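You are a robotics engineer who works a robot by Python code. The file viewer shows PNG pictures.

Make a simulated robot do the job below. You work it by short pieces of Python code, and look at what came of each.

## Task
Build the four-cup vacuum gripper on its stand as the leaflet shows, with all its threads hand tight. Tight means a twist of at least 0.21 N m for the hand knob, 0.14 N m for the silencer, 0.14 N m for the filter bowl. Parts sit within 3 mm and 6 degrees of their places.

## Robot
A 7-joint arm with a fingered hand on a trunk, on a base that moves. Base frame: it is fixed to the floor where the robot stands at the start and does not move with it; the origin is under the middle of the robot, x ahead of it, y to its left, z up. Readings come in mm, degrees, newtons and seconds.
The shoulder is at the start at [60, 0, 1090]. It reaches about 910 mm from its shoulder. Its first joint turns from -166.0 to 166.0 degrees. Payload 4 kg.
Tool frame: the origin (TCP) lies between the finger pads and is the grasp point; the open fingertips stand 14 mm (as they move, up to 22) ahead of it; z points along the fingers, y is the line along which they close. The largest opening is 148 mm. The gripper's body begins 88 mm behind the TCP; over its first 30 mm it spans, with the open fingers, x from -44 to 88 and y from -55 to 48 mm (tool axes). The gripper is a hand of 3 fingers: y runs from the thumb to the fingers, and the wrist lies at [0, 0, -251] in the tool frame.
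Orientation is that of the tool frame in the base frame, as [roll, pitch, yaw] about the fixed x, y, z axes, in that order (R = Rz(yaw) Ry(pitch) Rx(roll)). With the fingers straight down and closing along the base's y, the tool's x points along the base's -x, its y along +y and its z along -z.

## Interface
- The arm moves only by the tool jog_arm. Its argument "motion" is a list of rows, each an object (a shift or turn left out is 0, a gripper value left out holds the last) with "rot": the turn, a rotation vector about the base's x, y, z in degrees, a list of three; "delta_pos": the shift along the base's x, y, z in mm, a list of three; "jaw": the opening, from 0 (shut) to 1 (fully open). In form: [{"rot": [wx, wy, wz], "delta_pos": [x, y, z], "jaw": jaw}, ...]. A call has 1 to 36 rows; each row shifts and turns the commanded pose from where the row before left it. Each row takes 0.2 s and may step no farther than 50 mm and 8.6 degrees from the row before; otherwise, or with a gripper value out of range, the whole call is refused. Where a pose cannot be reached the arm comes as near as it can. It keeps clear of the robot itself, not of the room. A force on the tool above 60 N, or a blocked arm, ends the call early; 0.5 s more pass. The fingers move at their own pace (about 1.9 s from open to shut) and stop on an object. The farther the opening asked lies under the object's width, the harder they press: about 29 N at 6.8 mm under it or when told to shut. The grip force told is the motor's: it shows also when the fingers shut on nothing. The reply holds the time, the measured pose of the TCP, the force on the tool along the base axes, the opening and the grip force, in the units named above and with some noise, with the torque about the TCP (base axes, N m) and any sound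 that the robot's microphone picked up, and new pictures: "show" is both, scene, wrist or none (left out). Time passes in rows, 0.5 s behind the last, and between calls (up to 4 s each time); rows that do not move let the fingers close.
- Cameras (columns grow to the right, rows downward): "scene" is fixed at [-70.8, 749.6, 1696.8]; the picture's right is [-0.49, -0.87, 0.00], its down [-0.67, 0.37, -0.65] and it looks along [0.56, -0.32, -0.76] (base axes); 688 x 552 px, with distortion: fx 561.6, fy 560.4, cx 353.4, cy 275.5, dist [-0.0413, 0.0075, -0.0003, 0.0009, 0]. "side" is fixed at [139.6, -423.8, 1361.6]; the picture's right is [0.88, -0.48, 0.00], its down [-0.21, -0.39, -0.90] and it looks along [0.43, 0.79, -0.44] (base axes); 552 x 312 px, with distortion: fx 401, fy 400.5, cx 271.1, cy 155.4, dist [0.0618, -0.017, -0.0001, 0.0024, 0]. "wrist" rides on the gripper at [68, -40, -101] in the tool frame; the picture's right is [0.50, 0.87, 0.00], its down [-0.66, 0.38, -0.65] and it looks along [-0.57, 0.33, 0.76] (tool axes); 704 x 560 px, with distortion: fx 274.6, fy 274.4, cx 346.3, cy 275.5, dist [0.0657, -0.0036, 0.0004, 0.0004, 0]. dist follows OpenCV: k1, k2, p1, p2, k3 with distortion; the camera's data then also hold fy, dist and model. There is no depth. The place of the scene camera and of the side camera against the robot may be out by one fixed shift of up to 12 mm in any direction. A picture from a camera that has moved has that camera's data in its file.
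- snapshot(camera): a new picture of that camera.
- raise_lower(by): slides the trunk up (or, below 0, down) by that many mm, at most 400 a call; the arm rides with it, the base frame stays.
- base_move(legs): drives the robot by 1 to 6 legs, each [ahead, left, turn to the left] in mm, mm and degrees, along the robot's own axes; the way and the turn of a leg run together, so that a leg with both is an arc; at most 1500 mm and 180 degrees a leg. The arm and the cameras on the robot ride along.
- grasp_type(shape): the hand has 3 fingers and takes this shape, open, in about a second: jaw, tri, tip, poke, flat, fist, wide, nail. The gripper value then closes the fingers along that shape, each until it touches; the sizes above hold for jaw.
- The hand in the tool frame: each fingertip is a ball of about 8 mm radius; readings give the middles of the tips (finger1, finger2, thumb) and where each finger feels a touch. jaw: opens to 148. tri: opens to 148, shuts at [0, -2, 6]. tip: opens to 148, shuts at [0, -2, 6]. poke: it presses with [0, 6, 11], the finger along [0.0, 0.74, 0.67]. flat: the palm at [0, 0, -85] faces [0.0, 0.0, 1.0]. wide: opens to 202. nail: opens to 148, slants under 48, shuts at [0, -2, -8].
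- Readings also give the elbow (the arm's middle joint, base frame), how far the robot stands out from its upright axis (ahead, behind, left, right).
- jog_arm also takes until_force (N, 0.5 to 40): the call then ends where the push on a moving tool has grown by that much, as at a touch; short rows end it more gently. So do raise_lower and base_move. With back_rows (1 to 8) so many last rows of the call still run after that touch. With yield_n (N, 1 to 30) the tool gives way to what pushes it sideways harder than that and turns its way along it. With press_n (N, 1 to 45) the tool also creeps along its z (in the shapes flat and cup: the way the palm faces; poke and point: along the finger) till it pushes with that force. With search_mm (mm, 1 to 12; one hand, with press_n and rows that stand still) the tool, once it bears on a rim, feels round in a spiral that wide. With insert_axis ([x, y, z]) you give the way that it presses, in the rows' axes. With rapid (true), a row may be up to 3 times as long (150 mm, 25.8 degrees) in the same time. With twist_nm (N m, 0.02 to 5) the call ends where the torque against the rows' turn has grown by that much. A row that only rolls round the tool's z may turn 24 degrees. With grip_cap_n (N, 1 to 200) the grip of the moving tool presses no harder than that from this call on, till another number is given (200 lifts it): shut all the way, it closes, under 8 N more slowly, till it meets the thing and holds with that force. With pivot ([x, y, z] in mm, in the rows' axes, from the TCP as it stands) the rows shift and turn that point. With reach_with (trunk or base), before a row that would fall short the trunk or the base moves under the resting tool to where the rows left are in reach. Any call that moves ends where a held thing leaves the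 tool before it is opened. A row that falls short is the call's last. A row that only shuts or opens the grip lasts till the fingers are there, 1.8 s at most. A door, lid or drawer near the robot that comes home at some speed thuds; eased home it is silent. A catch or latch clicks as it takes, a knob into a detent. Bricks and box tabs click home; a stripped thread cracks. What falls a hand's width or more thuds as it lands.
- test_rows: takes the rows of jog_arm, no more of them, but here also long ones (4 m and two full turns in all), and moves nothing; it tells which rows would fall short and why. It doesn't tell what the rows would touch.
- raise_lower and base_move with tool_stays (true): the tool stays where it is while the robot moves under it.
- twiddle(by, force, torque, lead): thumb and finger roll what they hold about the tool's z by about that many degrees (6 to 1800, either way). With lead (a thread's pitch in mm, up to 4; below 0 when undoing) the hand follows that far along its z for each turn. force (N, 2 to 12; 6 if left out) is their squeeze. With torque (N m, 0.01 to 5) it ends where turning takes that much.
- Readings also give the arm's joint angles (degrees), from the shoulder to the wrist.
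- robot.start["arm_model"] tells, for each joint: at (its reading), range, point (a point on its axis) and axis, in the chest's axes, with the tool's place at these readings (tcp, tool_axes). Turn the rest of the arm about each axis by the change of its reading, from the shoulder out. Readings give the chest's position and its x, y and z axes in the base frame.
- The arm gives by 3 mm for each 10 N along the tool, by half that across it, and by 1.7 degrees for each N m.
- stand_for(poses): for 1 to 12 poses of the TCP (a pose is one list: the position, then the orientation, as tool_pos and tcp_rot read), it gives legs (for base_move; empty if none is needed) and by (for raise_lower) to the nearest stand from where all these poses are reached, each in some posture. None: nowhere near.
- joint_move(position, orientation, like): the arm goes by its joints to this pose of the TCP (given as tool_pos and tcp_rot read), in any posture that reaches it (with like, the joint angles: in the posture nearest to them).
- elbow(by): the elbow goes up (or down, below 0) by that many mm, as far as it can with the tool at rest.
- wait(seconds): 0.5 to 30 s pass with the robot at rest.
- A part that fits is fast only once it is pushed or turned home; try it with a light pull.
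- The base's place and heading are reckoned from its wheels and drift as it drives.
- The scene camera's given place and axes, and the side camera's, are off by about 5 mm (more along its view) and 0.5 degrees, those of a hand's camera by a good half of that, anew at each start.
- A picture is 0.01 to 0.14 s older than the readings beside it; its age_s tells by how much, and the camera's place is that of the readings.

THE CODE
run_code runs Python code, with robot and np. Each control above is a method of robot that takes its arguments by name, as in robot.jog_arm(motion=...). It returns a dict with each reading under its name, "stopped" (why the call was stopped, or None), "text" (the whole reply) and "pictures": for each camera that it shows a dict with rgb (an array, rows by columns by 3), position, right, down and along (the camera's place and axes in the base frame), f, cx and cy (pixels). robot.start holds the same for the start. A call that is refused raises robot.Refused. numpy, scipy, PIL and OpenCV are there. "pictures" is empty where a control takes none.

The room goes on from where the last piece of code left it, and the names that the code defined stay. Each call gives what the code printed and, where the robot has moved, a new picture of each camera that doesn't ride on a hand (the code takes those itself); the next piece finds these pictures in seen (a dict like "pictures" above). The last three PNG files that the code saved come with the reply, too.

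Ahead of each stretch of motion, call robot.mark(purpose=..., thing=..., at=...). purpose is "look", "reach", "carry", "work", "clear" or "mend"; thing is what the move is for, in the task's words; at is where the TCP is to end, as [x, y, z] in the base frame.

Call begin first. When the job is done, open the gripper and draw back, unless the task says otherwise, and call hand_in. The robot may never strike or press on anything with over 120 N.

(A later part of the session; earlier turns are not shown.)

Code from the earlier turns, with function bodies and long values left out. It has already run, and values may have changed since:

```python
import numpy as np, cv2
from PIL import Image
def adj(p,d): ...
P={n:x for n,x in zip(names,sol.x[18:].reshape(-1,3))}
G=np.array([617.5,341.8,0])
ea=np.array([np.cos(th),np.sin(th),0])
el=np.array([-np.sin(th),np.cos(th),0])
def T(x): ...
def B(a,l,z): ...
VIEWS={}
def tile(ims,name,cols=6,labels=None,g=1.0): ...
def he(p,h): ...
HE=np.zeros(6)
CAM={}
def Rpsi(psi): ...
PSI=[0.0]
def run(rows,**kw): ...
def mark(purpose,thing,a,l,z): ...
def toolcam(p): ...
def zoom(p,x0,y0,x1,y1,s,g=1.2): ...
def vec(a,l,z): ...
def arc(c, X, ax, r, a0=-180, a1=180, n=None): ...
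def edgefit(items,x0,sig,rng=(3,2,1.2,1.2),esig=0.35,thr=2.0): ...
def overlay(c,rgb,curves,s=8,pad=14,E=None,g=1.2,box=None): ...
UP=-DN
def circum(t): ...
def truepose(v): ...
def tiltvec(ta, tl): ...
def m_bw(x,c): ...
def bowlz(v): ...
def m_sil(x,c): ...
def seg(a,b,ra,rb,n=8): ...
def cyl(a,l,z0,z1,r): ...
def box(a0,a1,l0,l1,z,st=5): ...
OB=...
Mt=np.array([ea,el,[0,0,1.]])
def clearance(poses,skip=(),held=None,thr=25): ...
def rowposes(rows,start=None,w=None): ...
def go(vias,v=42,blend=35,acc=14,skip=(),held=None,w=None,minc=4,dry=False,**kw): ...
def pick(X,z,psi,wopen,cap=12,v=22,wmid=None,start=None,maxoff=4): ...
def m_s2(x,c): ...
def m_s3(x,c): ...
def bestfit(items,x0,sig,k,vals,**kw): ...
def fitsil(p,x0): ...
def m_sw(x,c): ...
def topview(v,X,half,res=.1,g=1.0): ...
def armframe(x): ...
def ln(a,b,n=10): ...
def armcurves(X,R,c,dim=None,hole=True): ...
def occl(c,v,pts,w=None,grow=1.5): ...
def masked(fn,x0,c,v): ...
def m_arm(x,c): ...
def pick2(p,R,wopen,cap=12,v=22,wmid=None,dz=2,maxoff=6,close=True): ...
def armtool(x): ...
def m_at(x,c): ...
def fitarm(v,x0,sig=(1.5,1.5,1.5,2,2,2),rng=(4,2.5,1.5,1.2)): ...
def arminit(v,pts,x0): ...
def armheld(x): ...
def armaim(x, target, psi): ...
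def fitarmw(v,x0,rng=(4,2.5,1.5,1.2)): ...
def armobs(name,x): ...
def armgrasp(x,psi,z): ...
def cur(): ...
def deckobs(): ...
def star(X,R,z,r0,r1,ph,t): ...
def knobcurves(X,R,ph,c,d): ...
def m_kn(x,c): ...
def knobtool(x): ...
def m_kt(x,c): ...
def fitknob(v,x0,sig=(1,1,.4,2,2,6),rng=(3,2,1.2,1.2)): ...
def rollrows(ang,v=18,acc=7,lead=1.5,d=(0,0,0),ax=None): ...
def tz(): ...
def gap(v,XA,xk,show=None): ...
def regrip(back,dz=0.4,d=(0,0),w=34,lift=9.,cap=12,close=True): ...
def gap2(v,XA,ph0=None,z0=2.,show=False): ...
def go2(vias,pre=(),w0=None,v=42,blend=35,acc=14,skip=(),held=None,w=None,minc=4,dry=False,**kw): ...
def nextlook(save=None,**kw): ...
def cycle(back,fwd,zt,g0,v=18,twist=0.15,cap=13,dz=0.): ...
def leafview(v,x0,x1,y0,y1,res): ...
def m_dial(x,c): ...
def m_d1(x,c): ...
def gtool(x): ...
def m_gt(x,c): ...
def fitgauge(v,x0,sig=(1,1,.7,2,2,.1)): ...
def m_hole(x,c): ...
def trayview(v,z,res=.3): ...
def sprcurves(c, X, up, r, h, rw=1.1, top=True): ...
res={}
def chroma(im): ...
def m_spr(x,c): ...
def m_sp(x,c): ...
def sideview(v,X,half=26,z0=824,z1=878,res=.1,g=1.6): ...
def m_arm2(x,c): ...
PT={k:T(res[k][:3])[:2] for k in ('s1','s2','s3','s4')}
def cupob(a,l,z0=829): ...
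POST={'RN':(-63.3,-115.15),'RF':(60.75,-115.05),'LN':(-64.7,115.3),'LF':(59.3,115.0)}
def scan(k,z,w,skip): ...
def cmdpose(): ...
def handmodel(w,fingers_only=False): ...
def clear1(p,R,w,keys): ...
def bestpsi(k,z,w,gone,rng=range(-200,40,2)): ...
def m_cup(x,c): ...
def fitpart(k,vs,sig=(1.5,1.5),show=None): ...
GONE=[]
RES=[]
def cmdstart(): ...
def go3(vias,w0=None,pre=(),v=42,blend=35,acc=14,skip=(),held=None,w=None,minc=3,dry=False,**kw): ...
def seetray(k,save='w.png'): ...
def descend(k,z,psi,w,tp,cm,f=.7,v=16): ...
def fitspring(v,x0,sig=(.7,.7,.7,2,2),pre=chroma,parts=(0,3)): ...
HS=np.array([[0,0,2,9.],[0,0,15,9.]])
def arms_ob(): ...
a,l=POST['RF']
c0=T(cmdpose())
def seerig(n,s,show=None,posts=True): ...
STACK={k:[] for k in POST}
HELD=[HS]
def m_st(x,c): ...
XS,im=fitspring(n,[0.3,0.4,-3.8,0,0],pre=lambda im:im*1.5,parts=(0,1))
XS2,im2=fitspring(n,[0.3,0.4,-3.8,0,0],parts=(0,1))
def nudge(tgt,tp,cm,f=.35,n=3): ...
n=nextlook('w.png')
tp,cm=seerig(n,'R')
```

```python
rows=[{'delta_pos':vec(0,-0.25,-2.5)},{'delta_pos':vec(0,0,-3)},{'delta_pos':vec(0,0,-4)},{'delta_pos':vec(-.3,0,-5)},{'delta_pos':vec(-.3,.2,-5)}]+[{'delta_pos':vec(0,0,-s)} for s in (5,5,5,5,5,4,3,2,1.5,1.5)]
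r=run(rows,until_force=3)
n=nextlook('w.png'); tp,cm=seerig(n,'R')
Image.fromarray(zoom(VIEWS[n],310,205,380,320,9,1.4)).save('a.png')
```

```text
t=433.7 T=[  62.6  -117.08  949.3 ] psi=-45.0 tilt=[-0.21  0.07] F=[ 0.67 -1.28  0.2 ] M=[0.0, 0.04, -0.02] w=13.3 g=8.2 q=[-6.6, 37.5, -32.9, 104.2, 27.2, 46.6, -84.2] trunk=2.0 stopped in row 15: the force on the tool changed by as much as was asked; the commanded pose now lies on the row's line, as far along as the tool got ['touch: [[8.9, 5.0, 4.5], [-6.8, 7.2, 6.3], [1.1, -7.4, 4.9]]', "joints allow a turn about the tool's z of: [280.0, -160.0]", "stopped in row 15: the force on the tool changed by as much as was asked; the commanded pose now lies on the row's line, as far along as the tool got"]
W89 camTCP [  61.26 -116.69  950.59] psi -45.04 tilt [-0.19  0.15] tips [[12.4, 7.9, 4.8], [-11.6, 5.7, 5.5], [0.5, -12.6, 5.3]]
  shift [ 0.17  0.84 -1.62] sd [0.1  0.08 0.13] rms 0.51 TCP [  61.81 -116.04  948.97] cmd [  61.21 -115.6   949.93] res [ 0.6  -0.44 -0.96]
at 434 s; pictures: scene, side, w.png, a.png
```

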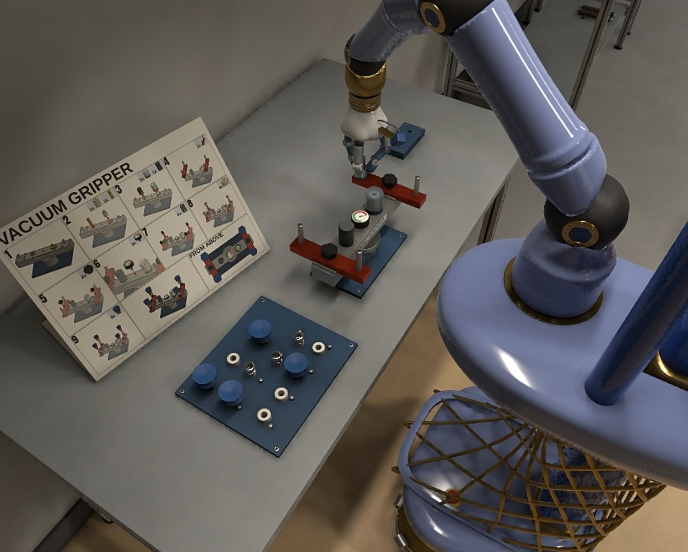

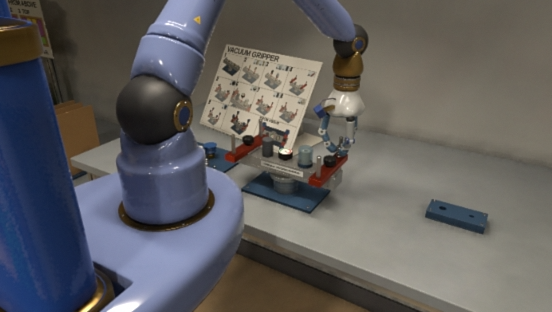

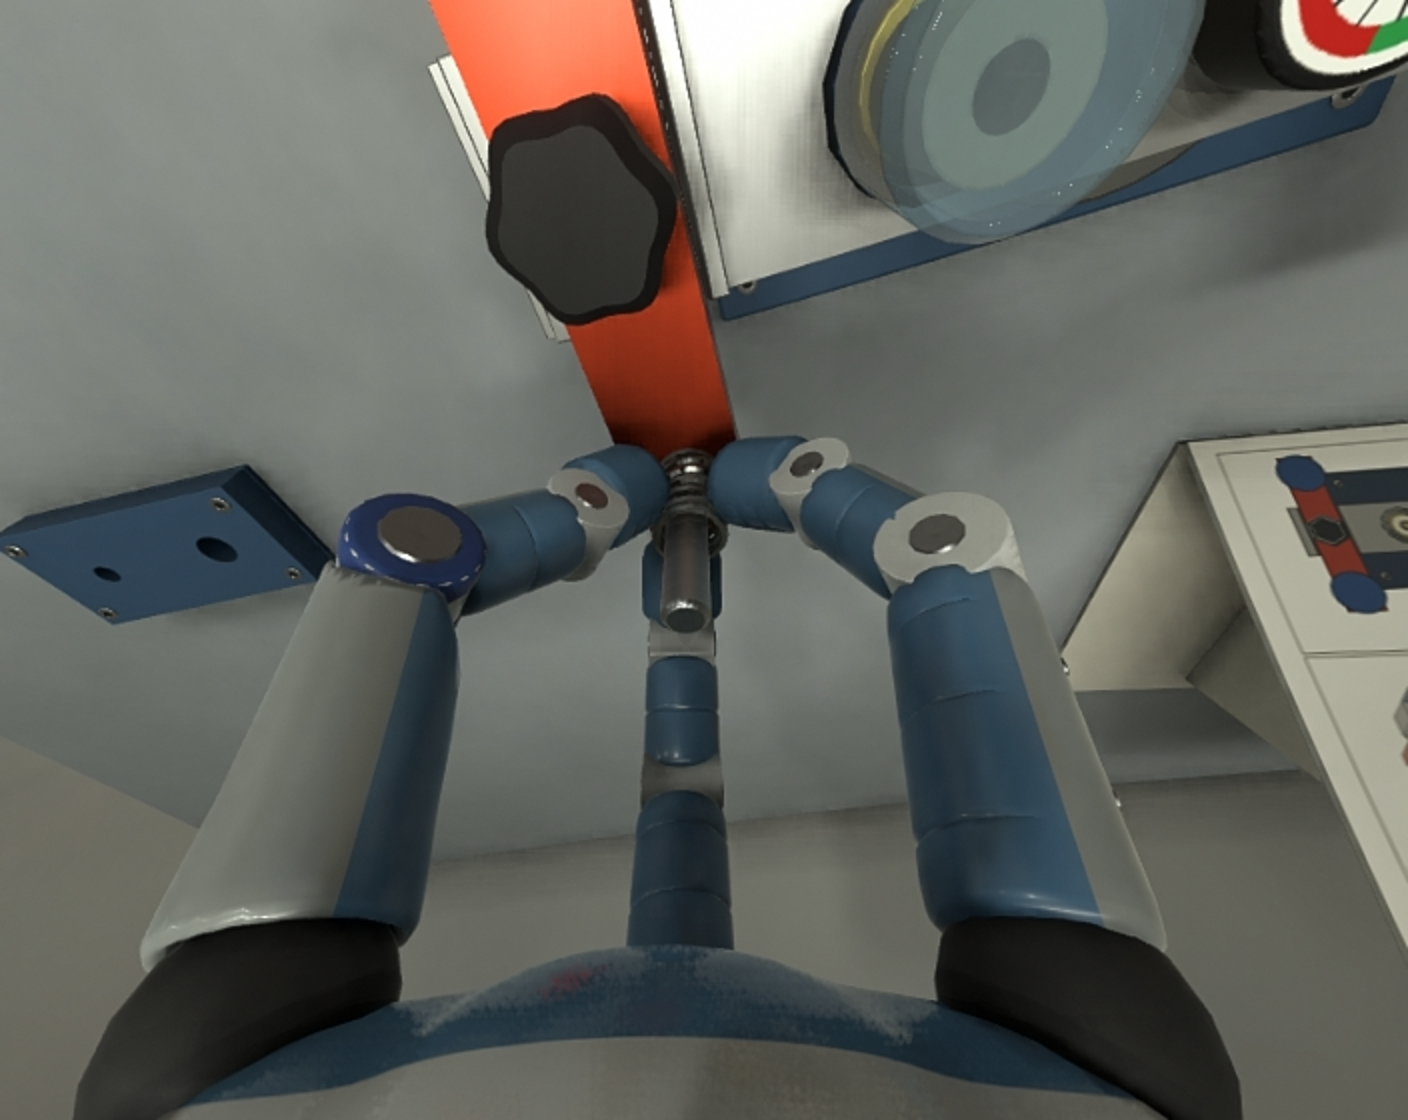

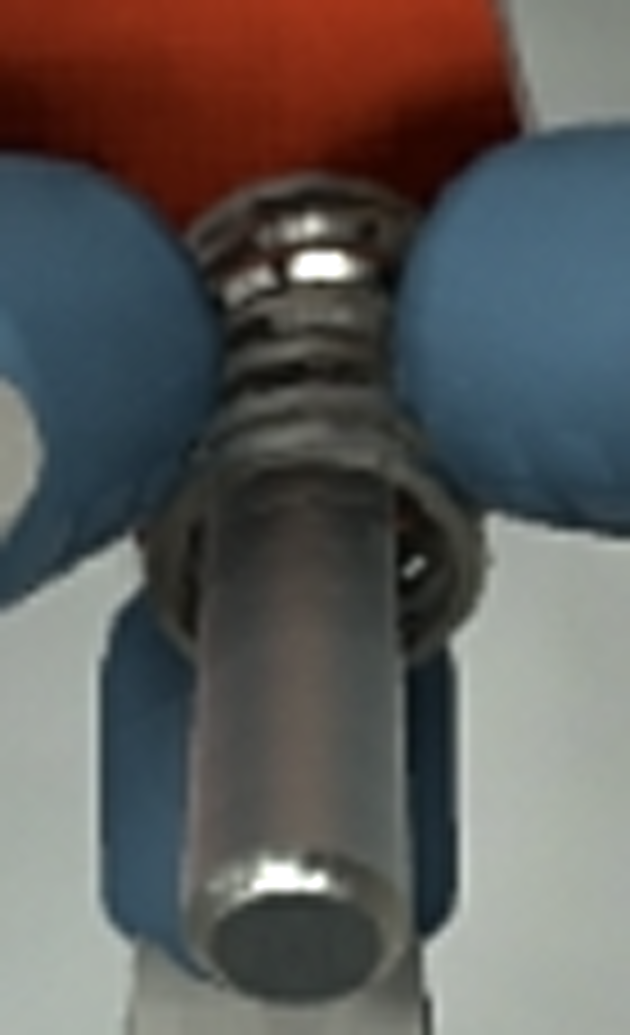

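```python
PN={'RN':'armRnear','RF':'armRfar','LN':'armLnear','LF':'armLfar'}
def setstack(pk,kind):
    a,l=POST[pk]; add={'spring':(929,955,8.8),'spacer':(955,967,11),'cup':(967,1009,20)}[kind]; STACK[pk].append(add)
    OB[PN[pk]]=np.vstack([OB[PN[pk]],cyl(a,l,*add) if kind!='cup' else cupob(a,l,967)])
def leave(pk,k,psi,w0,w,thing,zg,ztop=1003,zc=1020,zh=892,**kw):
    c0=T(cmdpose()); a,l=PT[k]; p0=PSI[0]; mark('reach',thing,a,l,zg); right=pk[0]=='R'
    mid=(0.5*(c0[0]*.4+a),150 if right else 190)
    fr=lambda f:p0+(psi-p0)*f
    if right: vias=[(c0[0],c0[1],ztop+14,fr(0.03),w0),(mid[0],mid[1],zc+5,fr(.6),w),(a,l,zh+55,fr(.95),w),(a,l,zh,psi,w)]; bl=[13,55,40]
    else: vias=[(c0[0],c0[1],ztop+14,fr(0.08),w0),(a,l-(l-c0[1])*.25,ztop+5,fr(.7),w),(a,l,zh+40,fr(.95),w),(a,l,zh,psi,w)]; bl=[13,45,30]
    HELD[0]=None
    return go3(vias,w0=w0,blend=bl,acc=12,**kw)
r=leave('RF','s2',-54,27,27,'spring',853.5); setstack('RF','spring')
n,tp,cm=seetray('s2'); print(PT['s2'],fitpart('s2',[n]))
```

```text
17 rows; clearance {'armRfar': (6.9, 5), 'armR': (9.4, 0)}
t=438.4 T=[-21.01 247.68 891.7 ] psi=-54.3 tilt=[0.02 0.14] F=[ 0.06 -0.72 -0.2 ] M=[0.04, 0.01, -0.01] w=27.7 g=0.0 q=[-51.5, 38.5, -24.6, 114.1, 28.5, 33.2, -27.5] trunk=2.0  ["joints allow a turn about the tool's z of: [230.0, -220.0]"]
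W90 camTCP [-20.75 248.98 890.36] psi -54.21 tilt [0.02 0.13] tips [[17.6, 10.3, 5.6], [-19.3, 11.5, 5.8], [-0.1, -21.2, 5.8]]
  used ['s2', 'cup1', 'cup2', 'cup3', 'sp1', 'sp2', 'sp4'] shift [-0.98 -1.36  1.24] rms 0.38 TCP [-22.26 248.25 891.6 ] cmd [-19.15 249.25 891.93] res [-3.11 -1.   -0.34]
[-18.87 249.26] [-19.15 249.3 ]
at 438 s; pictures: scene, side, w.png
```

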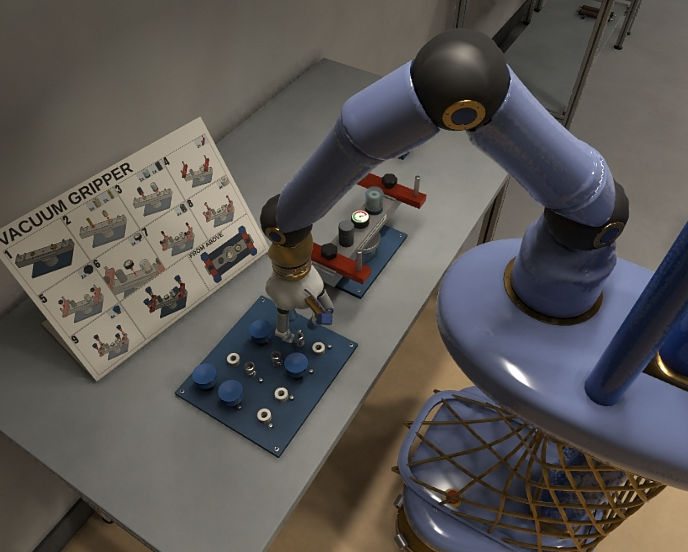

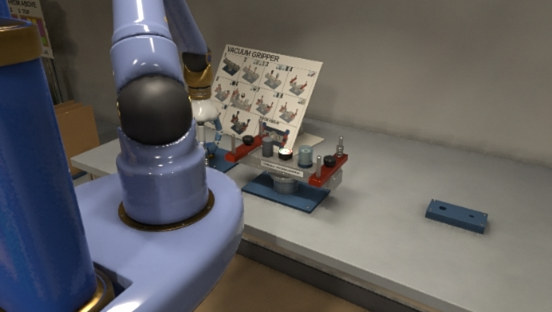

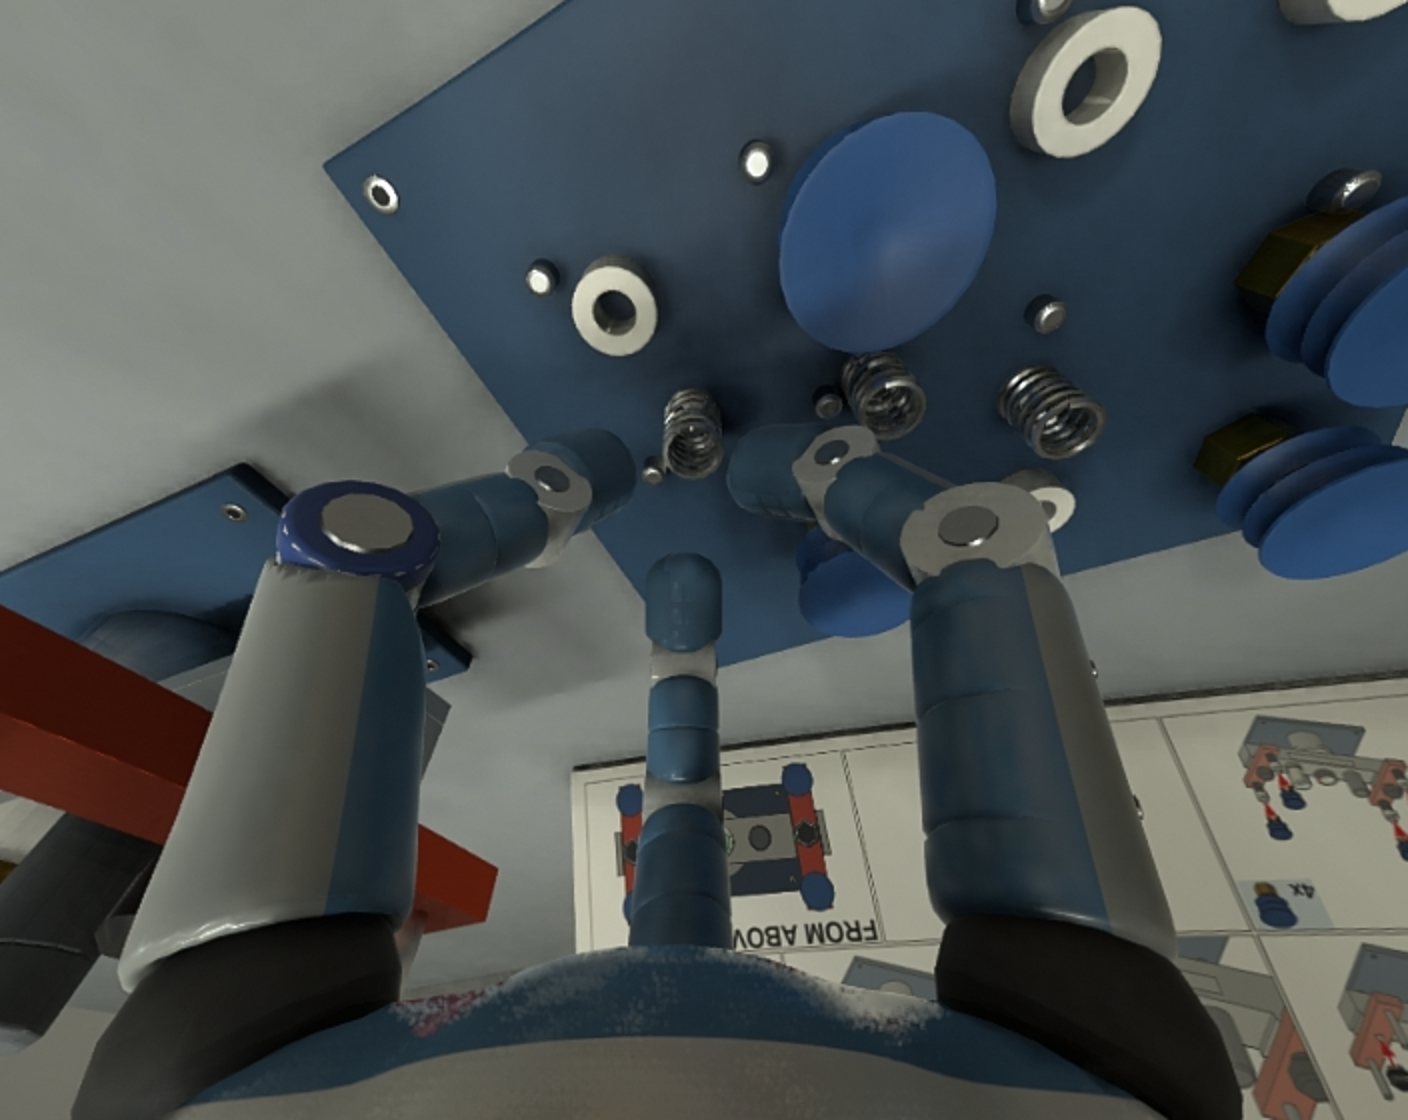

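```python
def grab(k,z,psi,w,tp,cm,cap=8,f=.25,v=11,tol=.9,zlo=-9,zhi=9):
    r=descend(k,z,psi,w,tp,cm,f=f,v=v)
    if r['stopped']: raise RuntimeError('stopped')
    n,tp,cm=seetray(k,None); d=np.r_[PT[k],z]-T(tp); print('  left',d)
    if np.abs(d).max()>3.5: raise RuntimeError('off')
    if not zlo<-d[2]<zhi: dz=d[2]
    else: dz=0
    rows=[{'delta_pos':vec(d[0]*.8,d[1]*.8,dz*.8),'jaw':(w-3.2)/148}] if np.hypot(*d[:2])>tol or dz else []
    r=run(rows+[{'jaw':0.0},{},{}],grip_cap_n=cap)
    return r
PT['s2']=np.array([-19.0,249.3])
r=grab('s2',853.5,-54,27,tp,cm)
n=nextlook('w.png'); XS,im=fitspring(n,[0,0,-2,0,0],parts=(0,1)); Image.fromarray(im).save('a.png')
```

```text
clearance {'cup2': (5.7, 14), 's3': (7.9, 14), 'sp1': (5.6, 14), 'pins': (7.2, 14)}
t=439.9 T=[-18.51 252.24 853.6 ] psi=-54.3 tilt=[0.02 0.14] F=[ 0.63  0.11 -0.8 ] M=[0.03, 0.03, 0.0] w=27.7 g=0.0 q=[-48.5, 43.8, -20.8, 112.7, 30.9, 28.9, -29.4] trunk=2.0  ["joints allow a turn about the tool's z of: [230.0, -220.0]"]
W91 camTCP [-20.11 251.33 852.57] psi -54.18 tilt [0.13 0.16] tips [[17.6, 10.3, 5.6], [-19.3, 11.5, 5.8], [-0.1, -21.2, 5.8]]
  used ['s2', 'cup1', 'cup2', 'sp1', 'sp2', 'sp4'] shift [ 1.45 -0.29  0.64] rms 0.46 TCP [-18.98 250.38 853.22] cmd [-18.36 249.58 853.47] res [-0.61  0.81 -0.25]
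  left [-0.02 -1.08  0.28]
t=441.5 T=[-17.24 249.15 853.1 ] psi=-54.3 tilt=[0.02 0.14] F=[-0.54  1.09  0.8 ] M=[0.04, 0.0, 0.0] w=14.5 g=8.3 q=[-48.2, 43.8, -20.8, 112.7, 30.8, 28.9, -29.6] trunk=2.0  ['mean force: [-0.31, 0.29, 0.39]', 'touch: [[7.4, 5.0, 5.4], [-8.4, 4.7, 4.7], [-1.0, -8.1, 5.8]]', "joints allow a turn about the tool's z of: [230.0, -220.0]"]
W92 camTCP [-17.39 247.92 852.91] psi -54.24 tilt [0.09 0.18] tips [[11.4, 6.9, 5.1], [-13.2, 7.4, 6.1], [-1.0, -13.1, 4.7]]
spring in tool [-0.57 -0.15 -1.32 -1.65 -3.12] rms 0.32 tips (array([-1.03,  0.76,  5.3 ]), np.float64(13.862525063867945)) | bottom [-15.7  246.73 828.28] up [-3.25  1.39]
at 442 s; pictures: scene, side, w.png, a.png
```

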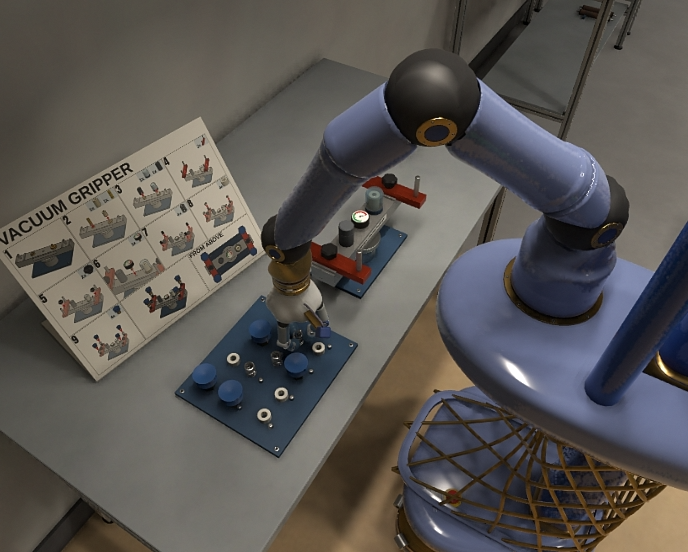

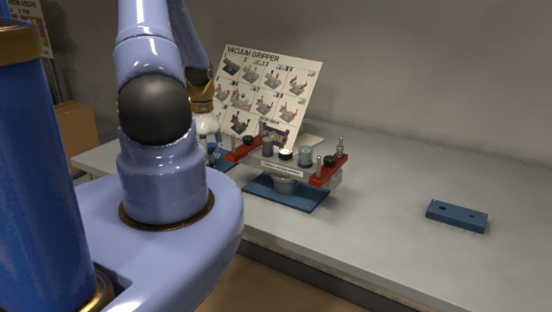

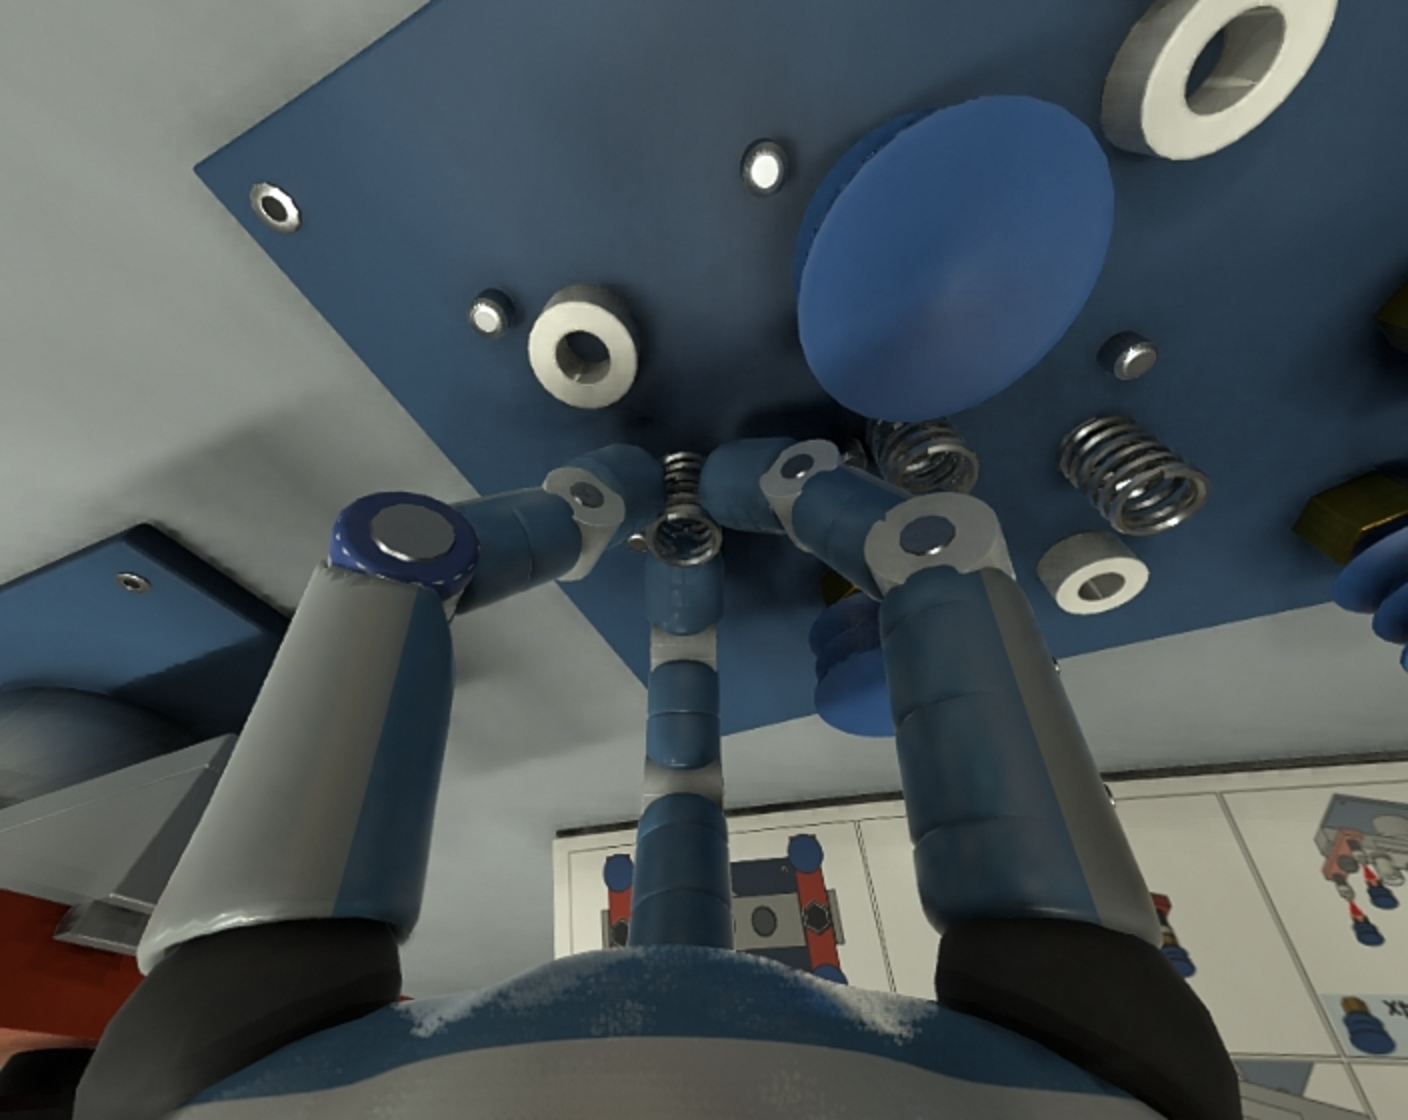

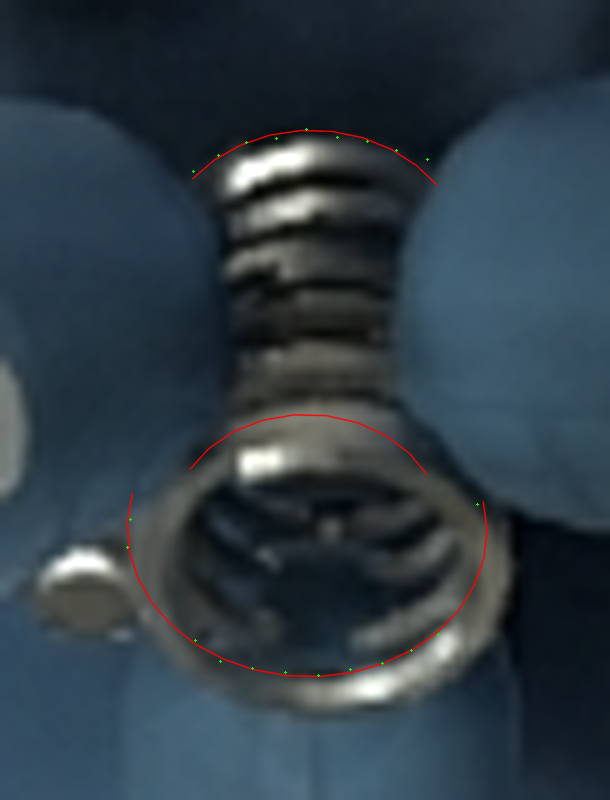

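```python
from scipy.ndimage import grey_opening
def chroma2(im):
    ch=chroma(im)[...,0]; k=cv2.getStructuringElement(cv2.MORPH_ELLIPSE,(31,31)); o=cv2.morphologyEx(ch.astype(np.float32),cv2.MORPH_OPEN,k)
    return np.repeat(o[...,None],3,-1)
def m_st(x,c):
    X,up=gtool(x); return [arc(c,X-up*.6,up,8.6,118,242,16),arc(c,X-up*(25.7-.7),up,8.6,-42,42,10),arc(c,X-up*.6,up,8.6,80,105,4),arc(c,X-up*.6,up,8.6,255,280,4)]
def fitspring(v,x0,sig=(.8,.8,.3,2.5,2.5),pre=chroma2,parts=(0,1)):
    p=VIEWS[v]; c=toolcam(p); f=lambda x,c:[m_st(x,c)[i] for i in parts]
    x=edgefit([(c,pre(p['rgb']),f)],x0,sig,rng=(5,3,1.5,1.2)); tp,R=truepose(v); X,up=gtool(x); upw=R@up
    print('spring in tool',x,'bottom in tool',X-up*26,'rms %.2f'%edgefit.rms,'tips',circum(p['tips'])[0],'up',np.degrees([upw@ea,upw@el]))
    return x,overlay(c,p['rgb'],m_st(x,c),8,pad=12,E=edgefit.M[0],g=1.4)
ims=[fitspring(v,[0,0,z,0,0])[1] for v,z in (('W85',-3.7),('W86',-4.2),('W91',-2.2),('W92',-2.4))]; tile(ims,'a.png',4)
```

```text
spring in tool [-0.46 -0.66 -3.74  0.12  3.22] bottom in tool [ 1.   -0.71 22.22] rms 0.33 tips [0.36 0.72 5.93] up [ 2.62 -1.6 ]
spring in tool [ 0.7   0.13 -4.16  1.74  4.84] bottom in tool [ 2.89 -0.66 21.73] rms 0.23 tips [1.04 1.27 6.13] up [ 4.87 -1.18]
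spring in tool [-0.13  0.05 -2.19  3.6  -2.71] bottom in tool [-1.36 -1.58 23.73] rms 0.32 tips [-1.2   0.14  5.73] up [1.2  4.15]
spring in tool [-1.25  2.03 -2.61  4.7  -0.47] bottom in tool [-1.46 -0.1  23.31] rms 0.34 tips [-1.03  0.76  5.3 ] up [3.45 2.95]
at 442 s; pictures: none, as the robot has not moved
```

```python
def carry(k,pk,thing,bt,held,w,zend,psi,zseat,zc=1026,lift=52,**kw):
    """bt: the part's lower end in the tool frame."""
    GONE.append(k); OB.pop(k); HELD[0]=held; c0=T(cmdpose()); p0=PSI[0]; fr=lambda f:p0+(psi-p0)*f
    o=Rpsi(psi)@np.array([bt[0],bt[1],0]); a,l=np.array(POST[pk])-[o@ea,o@el]; mark('carry',thing,a,l,zseat)
    if pk[0]=='R': vias=[(c0[0],c0[1],c0[2]+lift,p0),(c0[0]*.7,min(c0[1]-25,215+(c0[1]-240)*.4),zc,fr(.35)),(a*.93,l+25,max(zc+3,zend+17),fr(.95)),(a,l,zend,psi)]; bl=[30,55,18]
    else: vias=[(c0[0],c0[1],c0[2]+lift,p0),(a+(c0[0]-a)*.6,l+(c0[1]-l)*.7,zend+8,fr(.5)),(a+(c0[0]-a)*.05,l+12,zend+22,fr(.97)),(a,l,zend,psi)]; bl=[30,45,15]
    r=go3(vias,held=held,w=w,blend=bl,acc=12,**kw); return np.array([a,l])
tg=carry('s2','RN','spring',(-1.0,0.8),HS,14,1013,-54,952)
n=nextlook('w.png'); tp,cm=seerig(n,'R','b.png'); print(tg)
Image.fromarray(zoom(VIEWS[n],310,195,380,290,10,1.4)).save('a.png')
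```

```text
16 rows; clearance {'cup2': (9.9, 0), 'armRnear': (10.0, 47), 'sp1': (10.8, 0), 'pins': (9.4, 0)}
t=445.2 T=[ -66.33 -115.81 1012.6 ] psi=-53.6 tilt=[-0.22 -0.04] F=[ 0.22 -0.01 -0.8 ] M=[-0.02, -0.01, 0.0] w=14.2 g=8.0 q=[-20.6, 15.0, -50.1, 127.3, 16.2, 44.3, -75.8] trunk=2.0  ['touch: [[6.0, 5.6, 4.8], [-9.0, 5.5, 4.8], [-0.4, -8.1, 4.7]]', "joints allow a turn about the tool's z of: [300.0, -110.0]"]
W93 camTCP [ -66.62 -113.73 1012.69] psi -53.60 tilt [-0.18 -0.02] tips [[11.1, 7.0, 4.2], [-13.2, 7.9, 4.6], [-1.0, -13.1, 4.7]]
  shift [-0.33 -1.52  0.16] sd [0.08 0.05 0.15] rms 0.31 TCP [ -67.64 -114.91 1012.84] cmd [ -64.73 -115.35 1012.57] res [-2.91  0.45  0.27]
[ -64.53 -114.81]
at 445 s; pictures: scene, side, w.png, b.png, a.png
```

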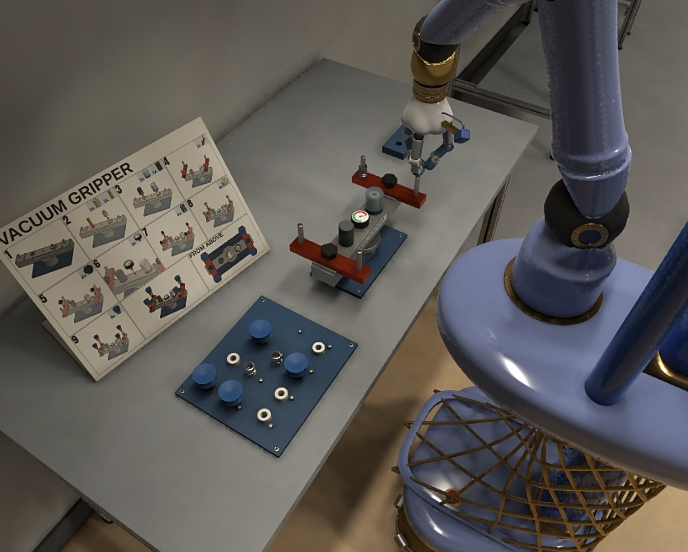

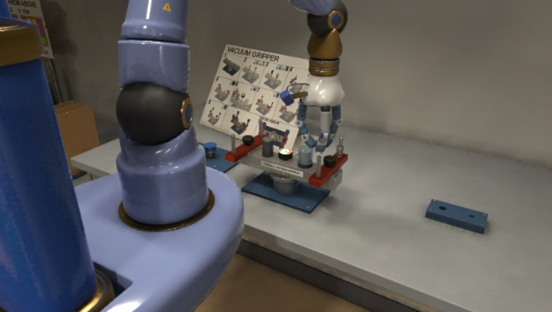

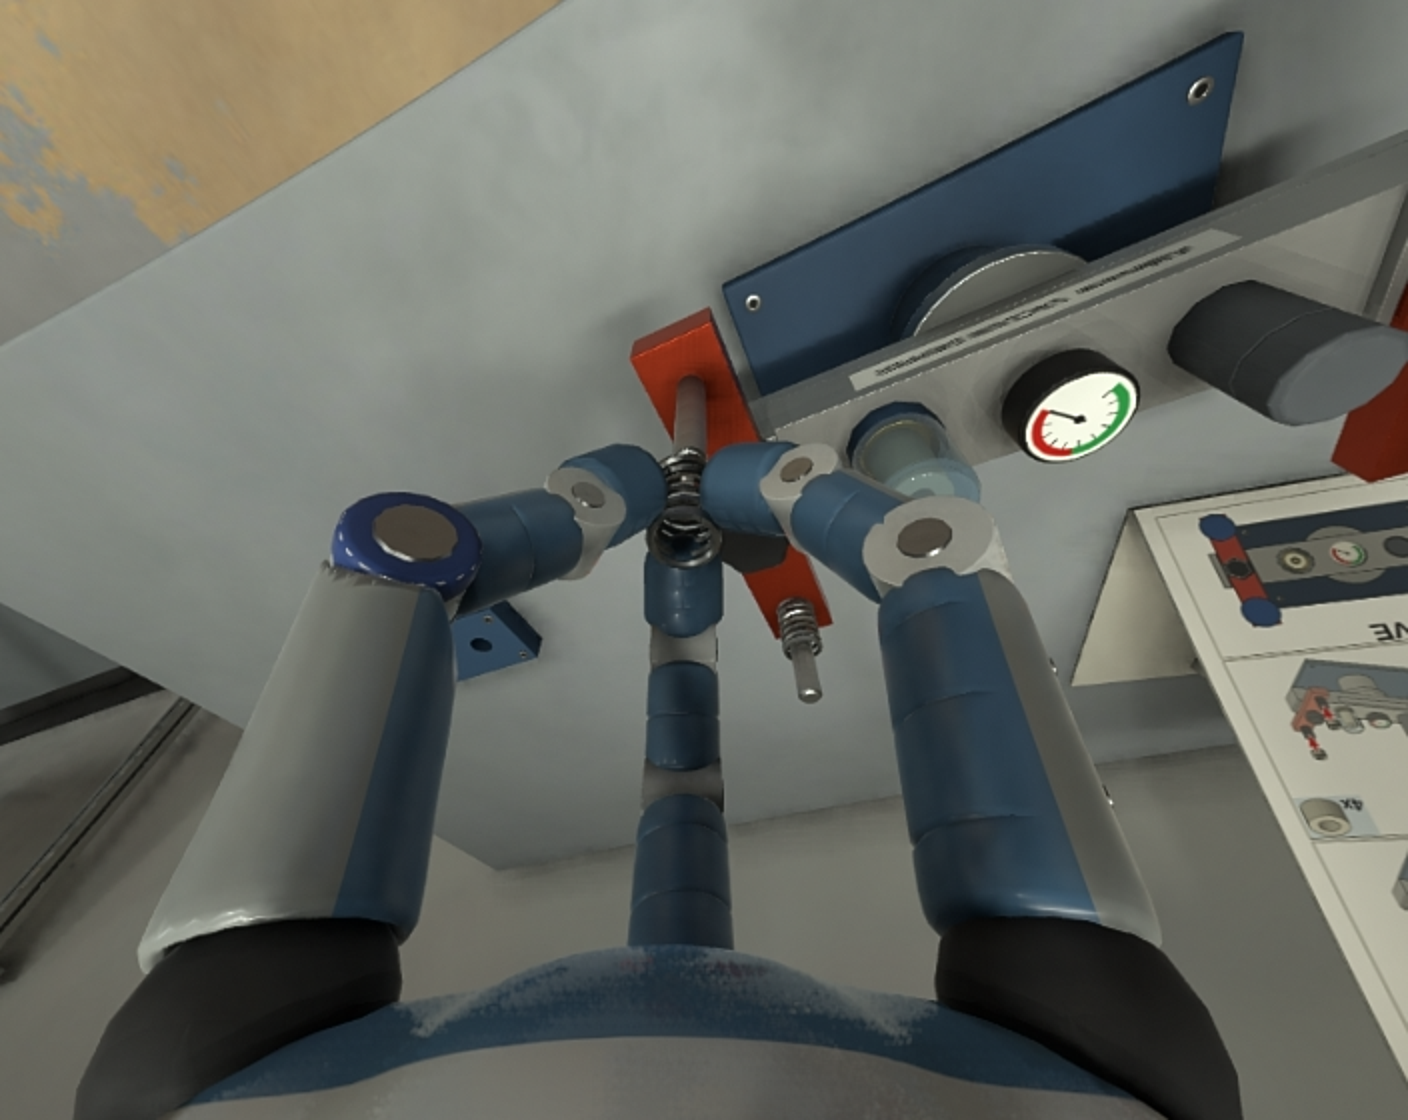

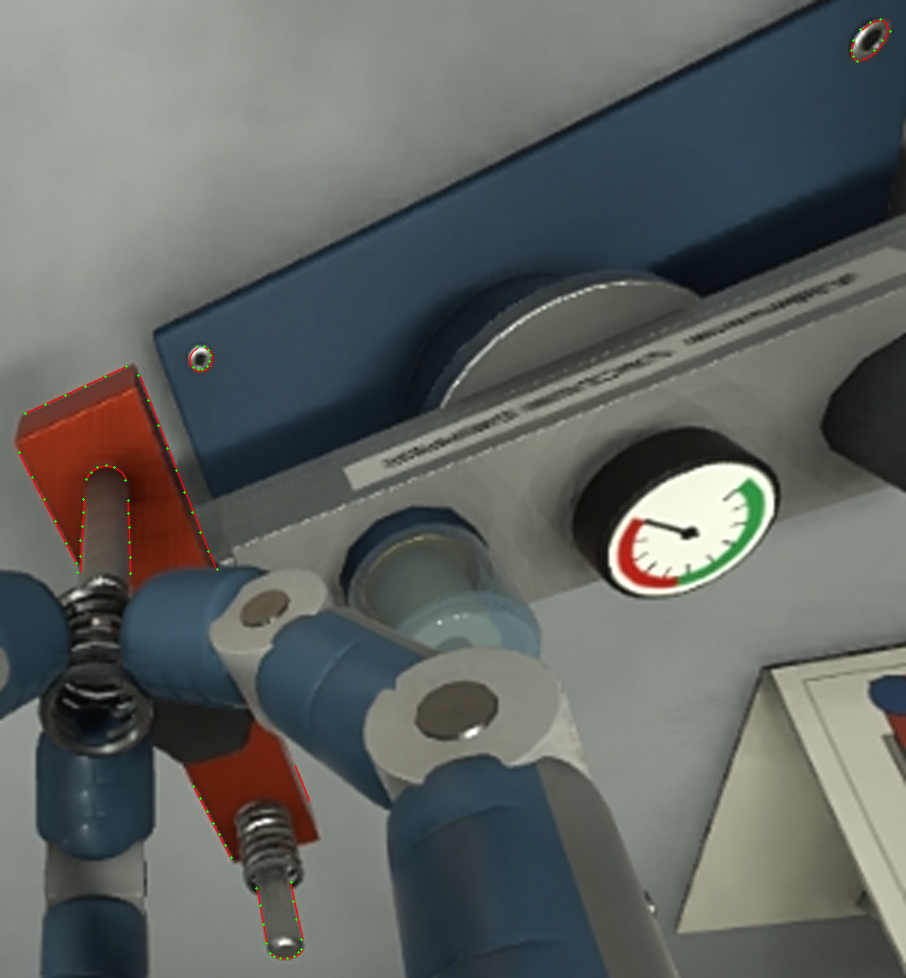

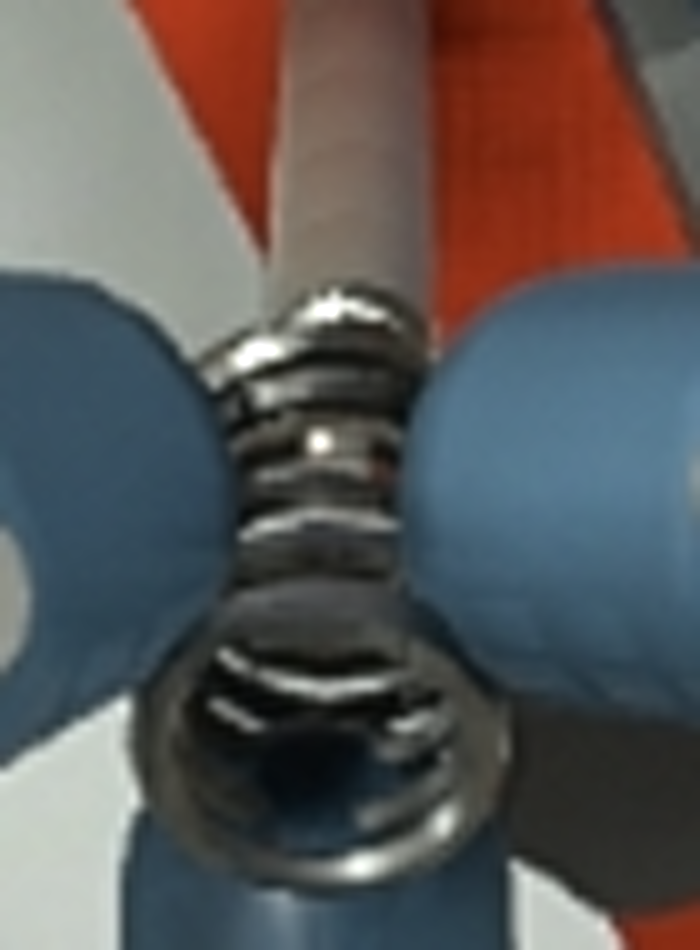

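```python
def place(pk,tg,tp,cm,zlook,zseat,force=3,post=None,tol=1.6,first=(2.5,3,4),posts=True):
    r=nudge([*tg,zlook],tp,cm,f=.15)
    n=nextlook('c.png'); tp,cm=seerig(n,pk[0],posts=posts); Image.fromarray(zoom(VIEWS[n],300,190,390,300,8,1.3)).save('c.png')
    d=np.array(tg)-(T(tp)[:2]*.7+T(cm)[:2]*.3); print('  left',d)
    if np.hypot(*d)>tol+1 or r['stopped']: raise RuntimeError('off')
    L=T(tp)[2]-zseat+2.0; st=list(first); tail=[3,2,1.5,1.5]; rem=L-sum(st)-sum(tail)
    if rem>0: m=int(np.ceil(rem/5)); st+=[rem/m]*m
    st+=tail
    rows=[{'delta_pos':vec(0,0,-s)} for s in st]
    if np.hypot(*d)>.9: rows=[{'delta_pos':vec(d[0],d[1],-.5)}]+rows
    else: rows[0]['delta_pos']=vec(d[0],d[1],-st[0])
    r=run(rows,until_force=force)
    n=nextlook('w.png'); return n
n=place('RN',tg,tp,cm,1005.5,951.2); tp,cm=seerig(n,'R')
```

```text
t=446.3 T=[ -65.38 -115.53 1005.3 ] psi=-53.8 tilt=[-0.24 -0.18] F=[ 0.4 -0.1 -0.3] M=[-0.04, -0.01, 0.0] w=14.2 g=7.9 q=[-19.6, 16.2, -49.2, 127.6, 17.6, 43.2, -76.8] trunk=2.0  ['touch: [[5.8, 5.9, 5.2], [-8.9, 5.0, 5.4], [-1.2, -6.7, 5.4]]', "joints allow a turn about the tool's z of: [300.0, -110.0]"]
W94 camTCP [ -65.29 -114.01 1005.67] psi -53.73 tilt [-0.22 -0.09] tips [[11.1, 7.0, 4.2], [-13.2, 7.9, 4.6], [-1.0, -13.1, 4.7]]
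  shift [-0.77 -1.35  0.13] sd [0.08 0.05 0.17] rms 0.32 TCP [ -66.61 -114.82 1005.8 ] cmd [ -64.17 -114.88 1005.5 ] res [-2.44  0.06  0.3 ]
  left [1.34 0.03]
t=450.1 T=[ -63.4  -113.99  951.  ] psi=-53.8 tilt=[-0.24 -0.18] F=[-1.09  0.71  1.7 ] M=[0.01, -0.01, -0.01] w=14.1 g=7.7 q=[-11.7, 24.1, -41.0, 129.7, 27.4, 35.0, -85.2] trunk=2.0 stopped in row 16: the force on the tool changed by as much as was asked; the commanded pose now lies on the row's line, as far along as the tool got ['touch: [[5.9, 5.0, 5.5], [-9.0, 4.8, 4.8], [-1.5, -7.8, 5.0]]', "joints allow a turn about the tool's z of: [290.0, -170.0]", "stopped in row 16: the force on the tool changed by as much as was asked; the commanded pose now lies on the row's line, as far along as the tool got"]
W95 camTCP [ -63.25 -114.7   952.06] psi -53.65 tilt [-0.22 -0.24] tips [[11.1, 7.0, 4.2], [-13.2, 7.4, 5.6], [0.1, -13.9, 4.5]]
  shift [-0.98 -0.37 -0.84] sd [0.08 0.07 0.1 ] rms 0.48 TCP [ -64.29 -114.55  951.22] cmd [ -62.72 -115.25  951.3 ] res [-1.57  0.7  -0.08]
at 450 s; pictures: scene, side, c.png, w.png
```

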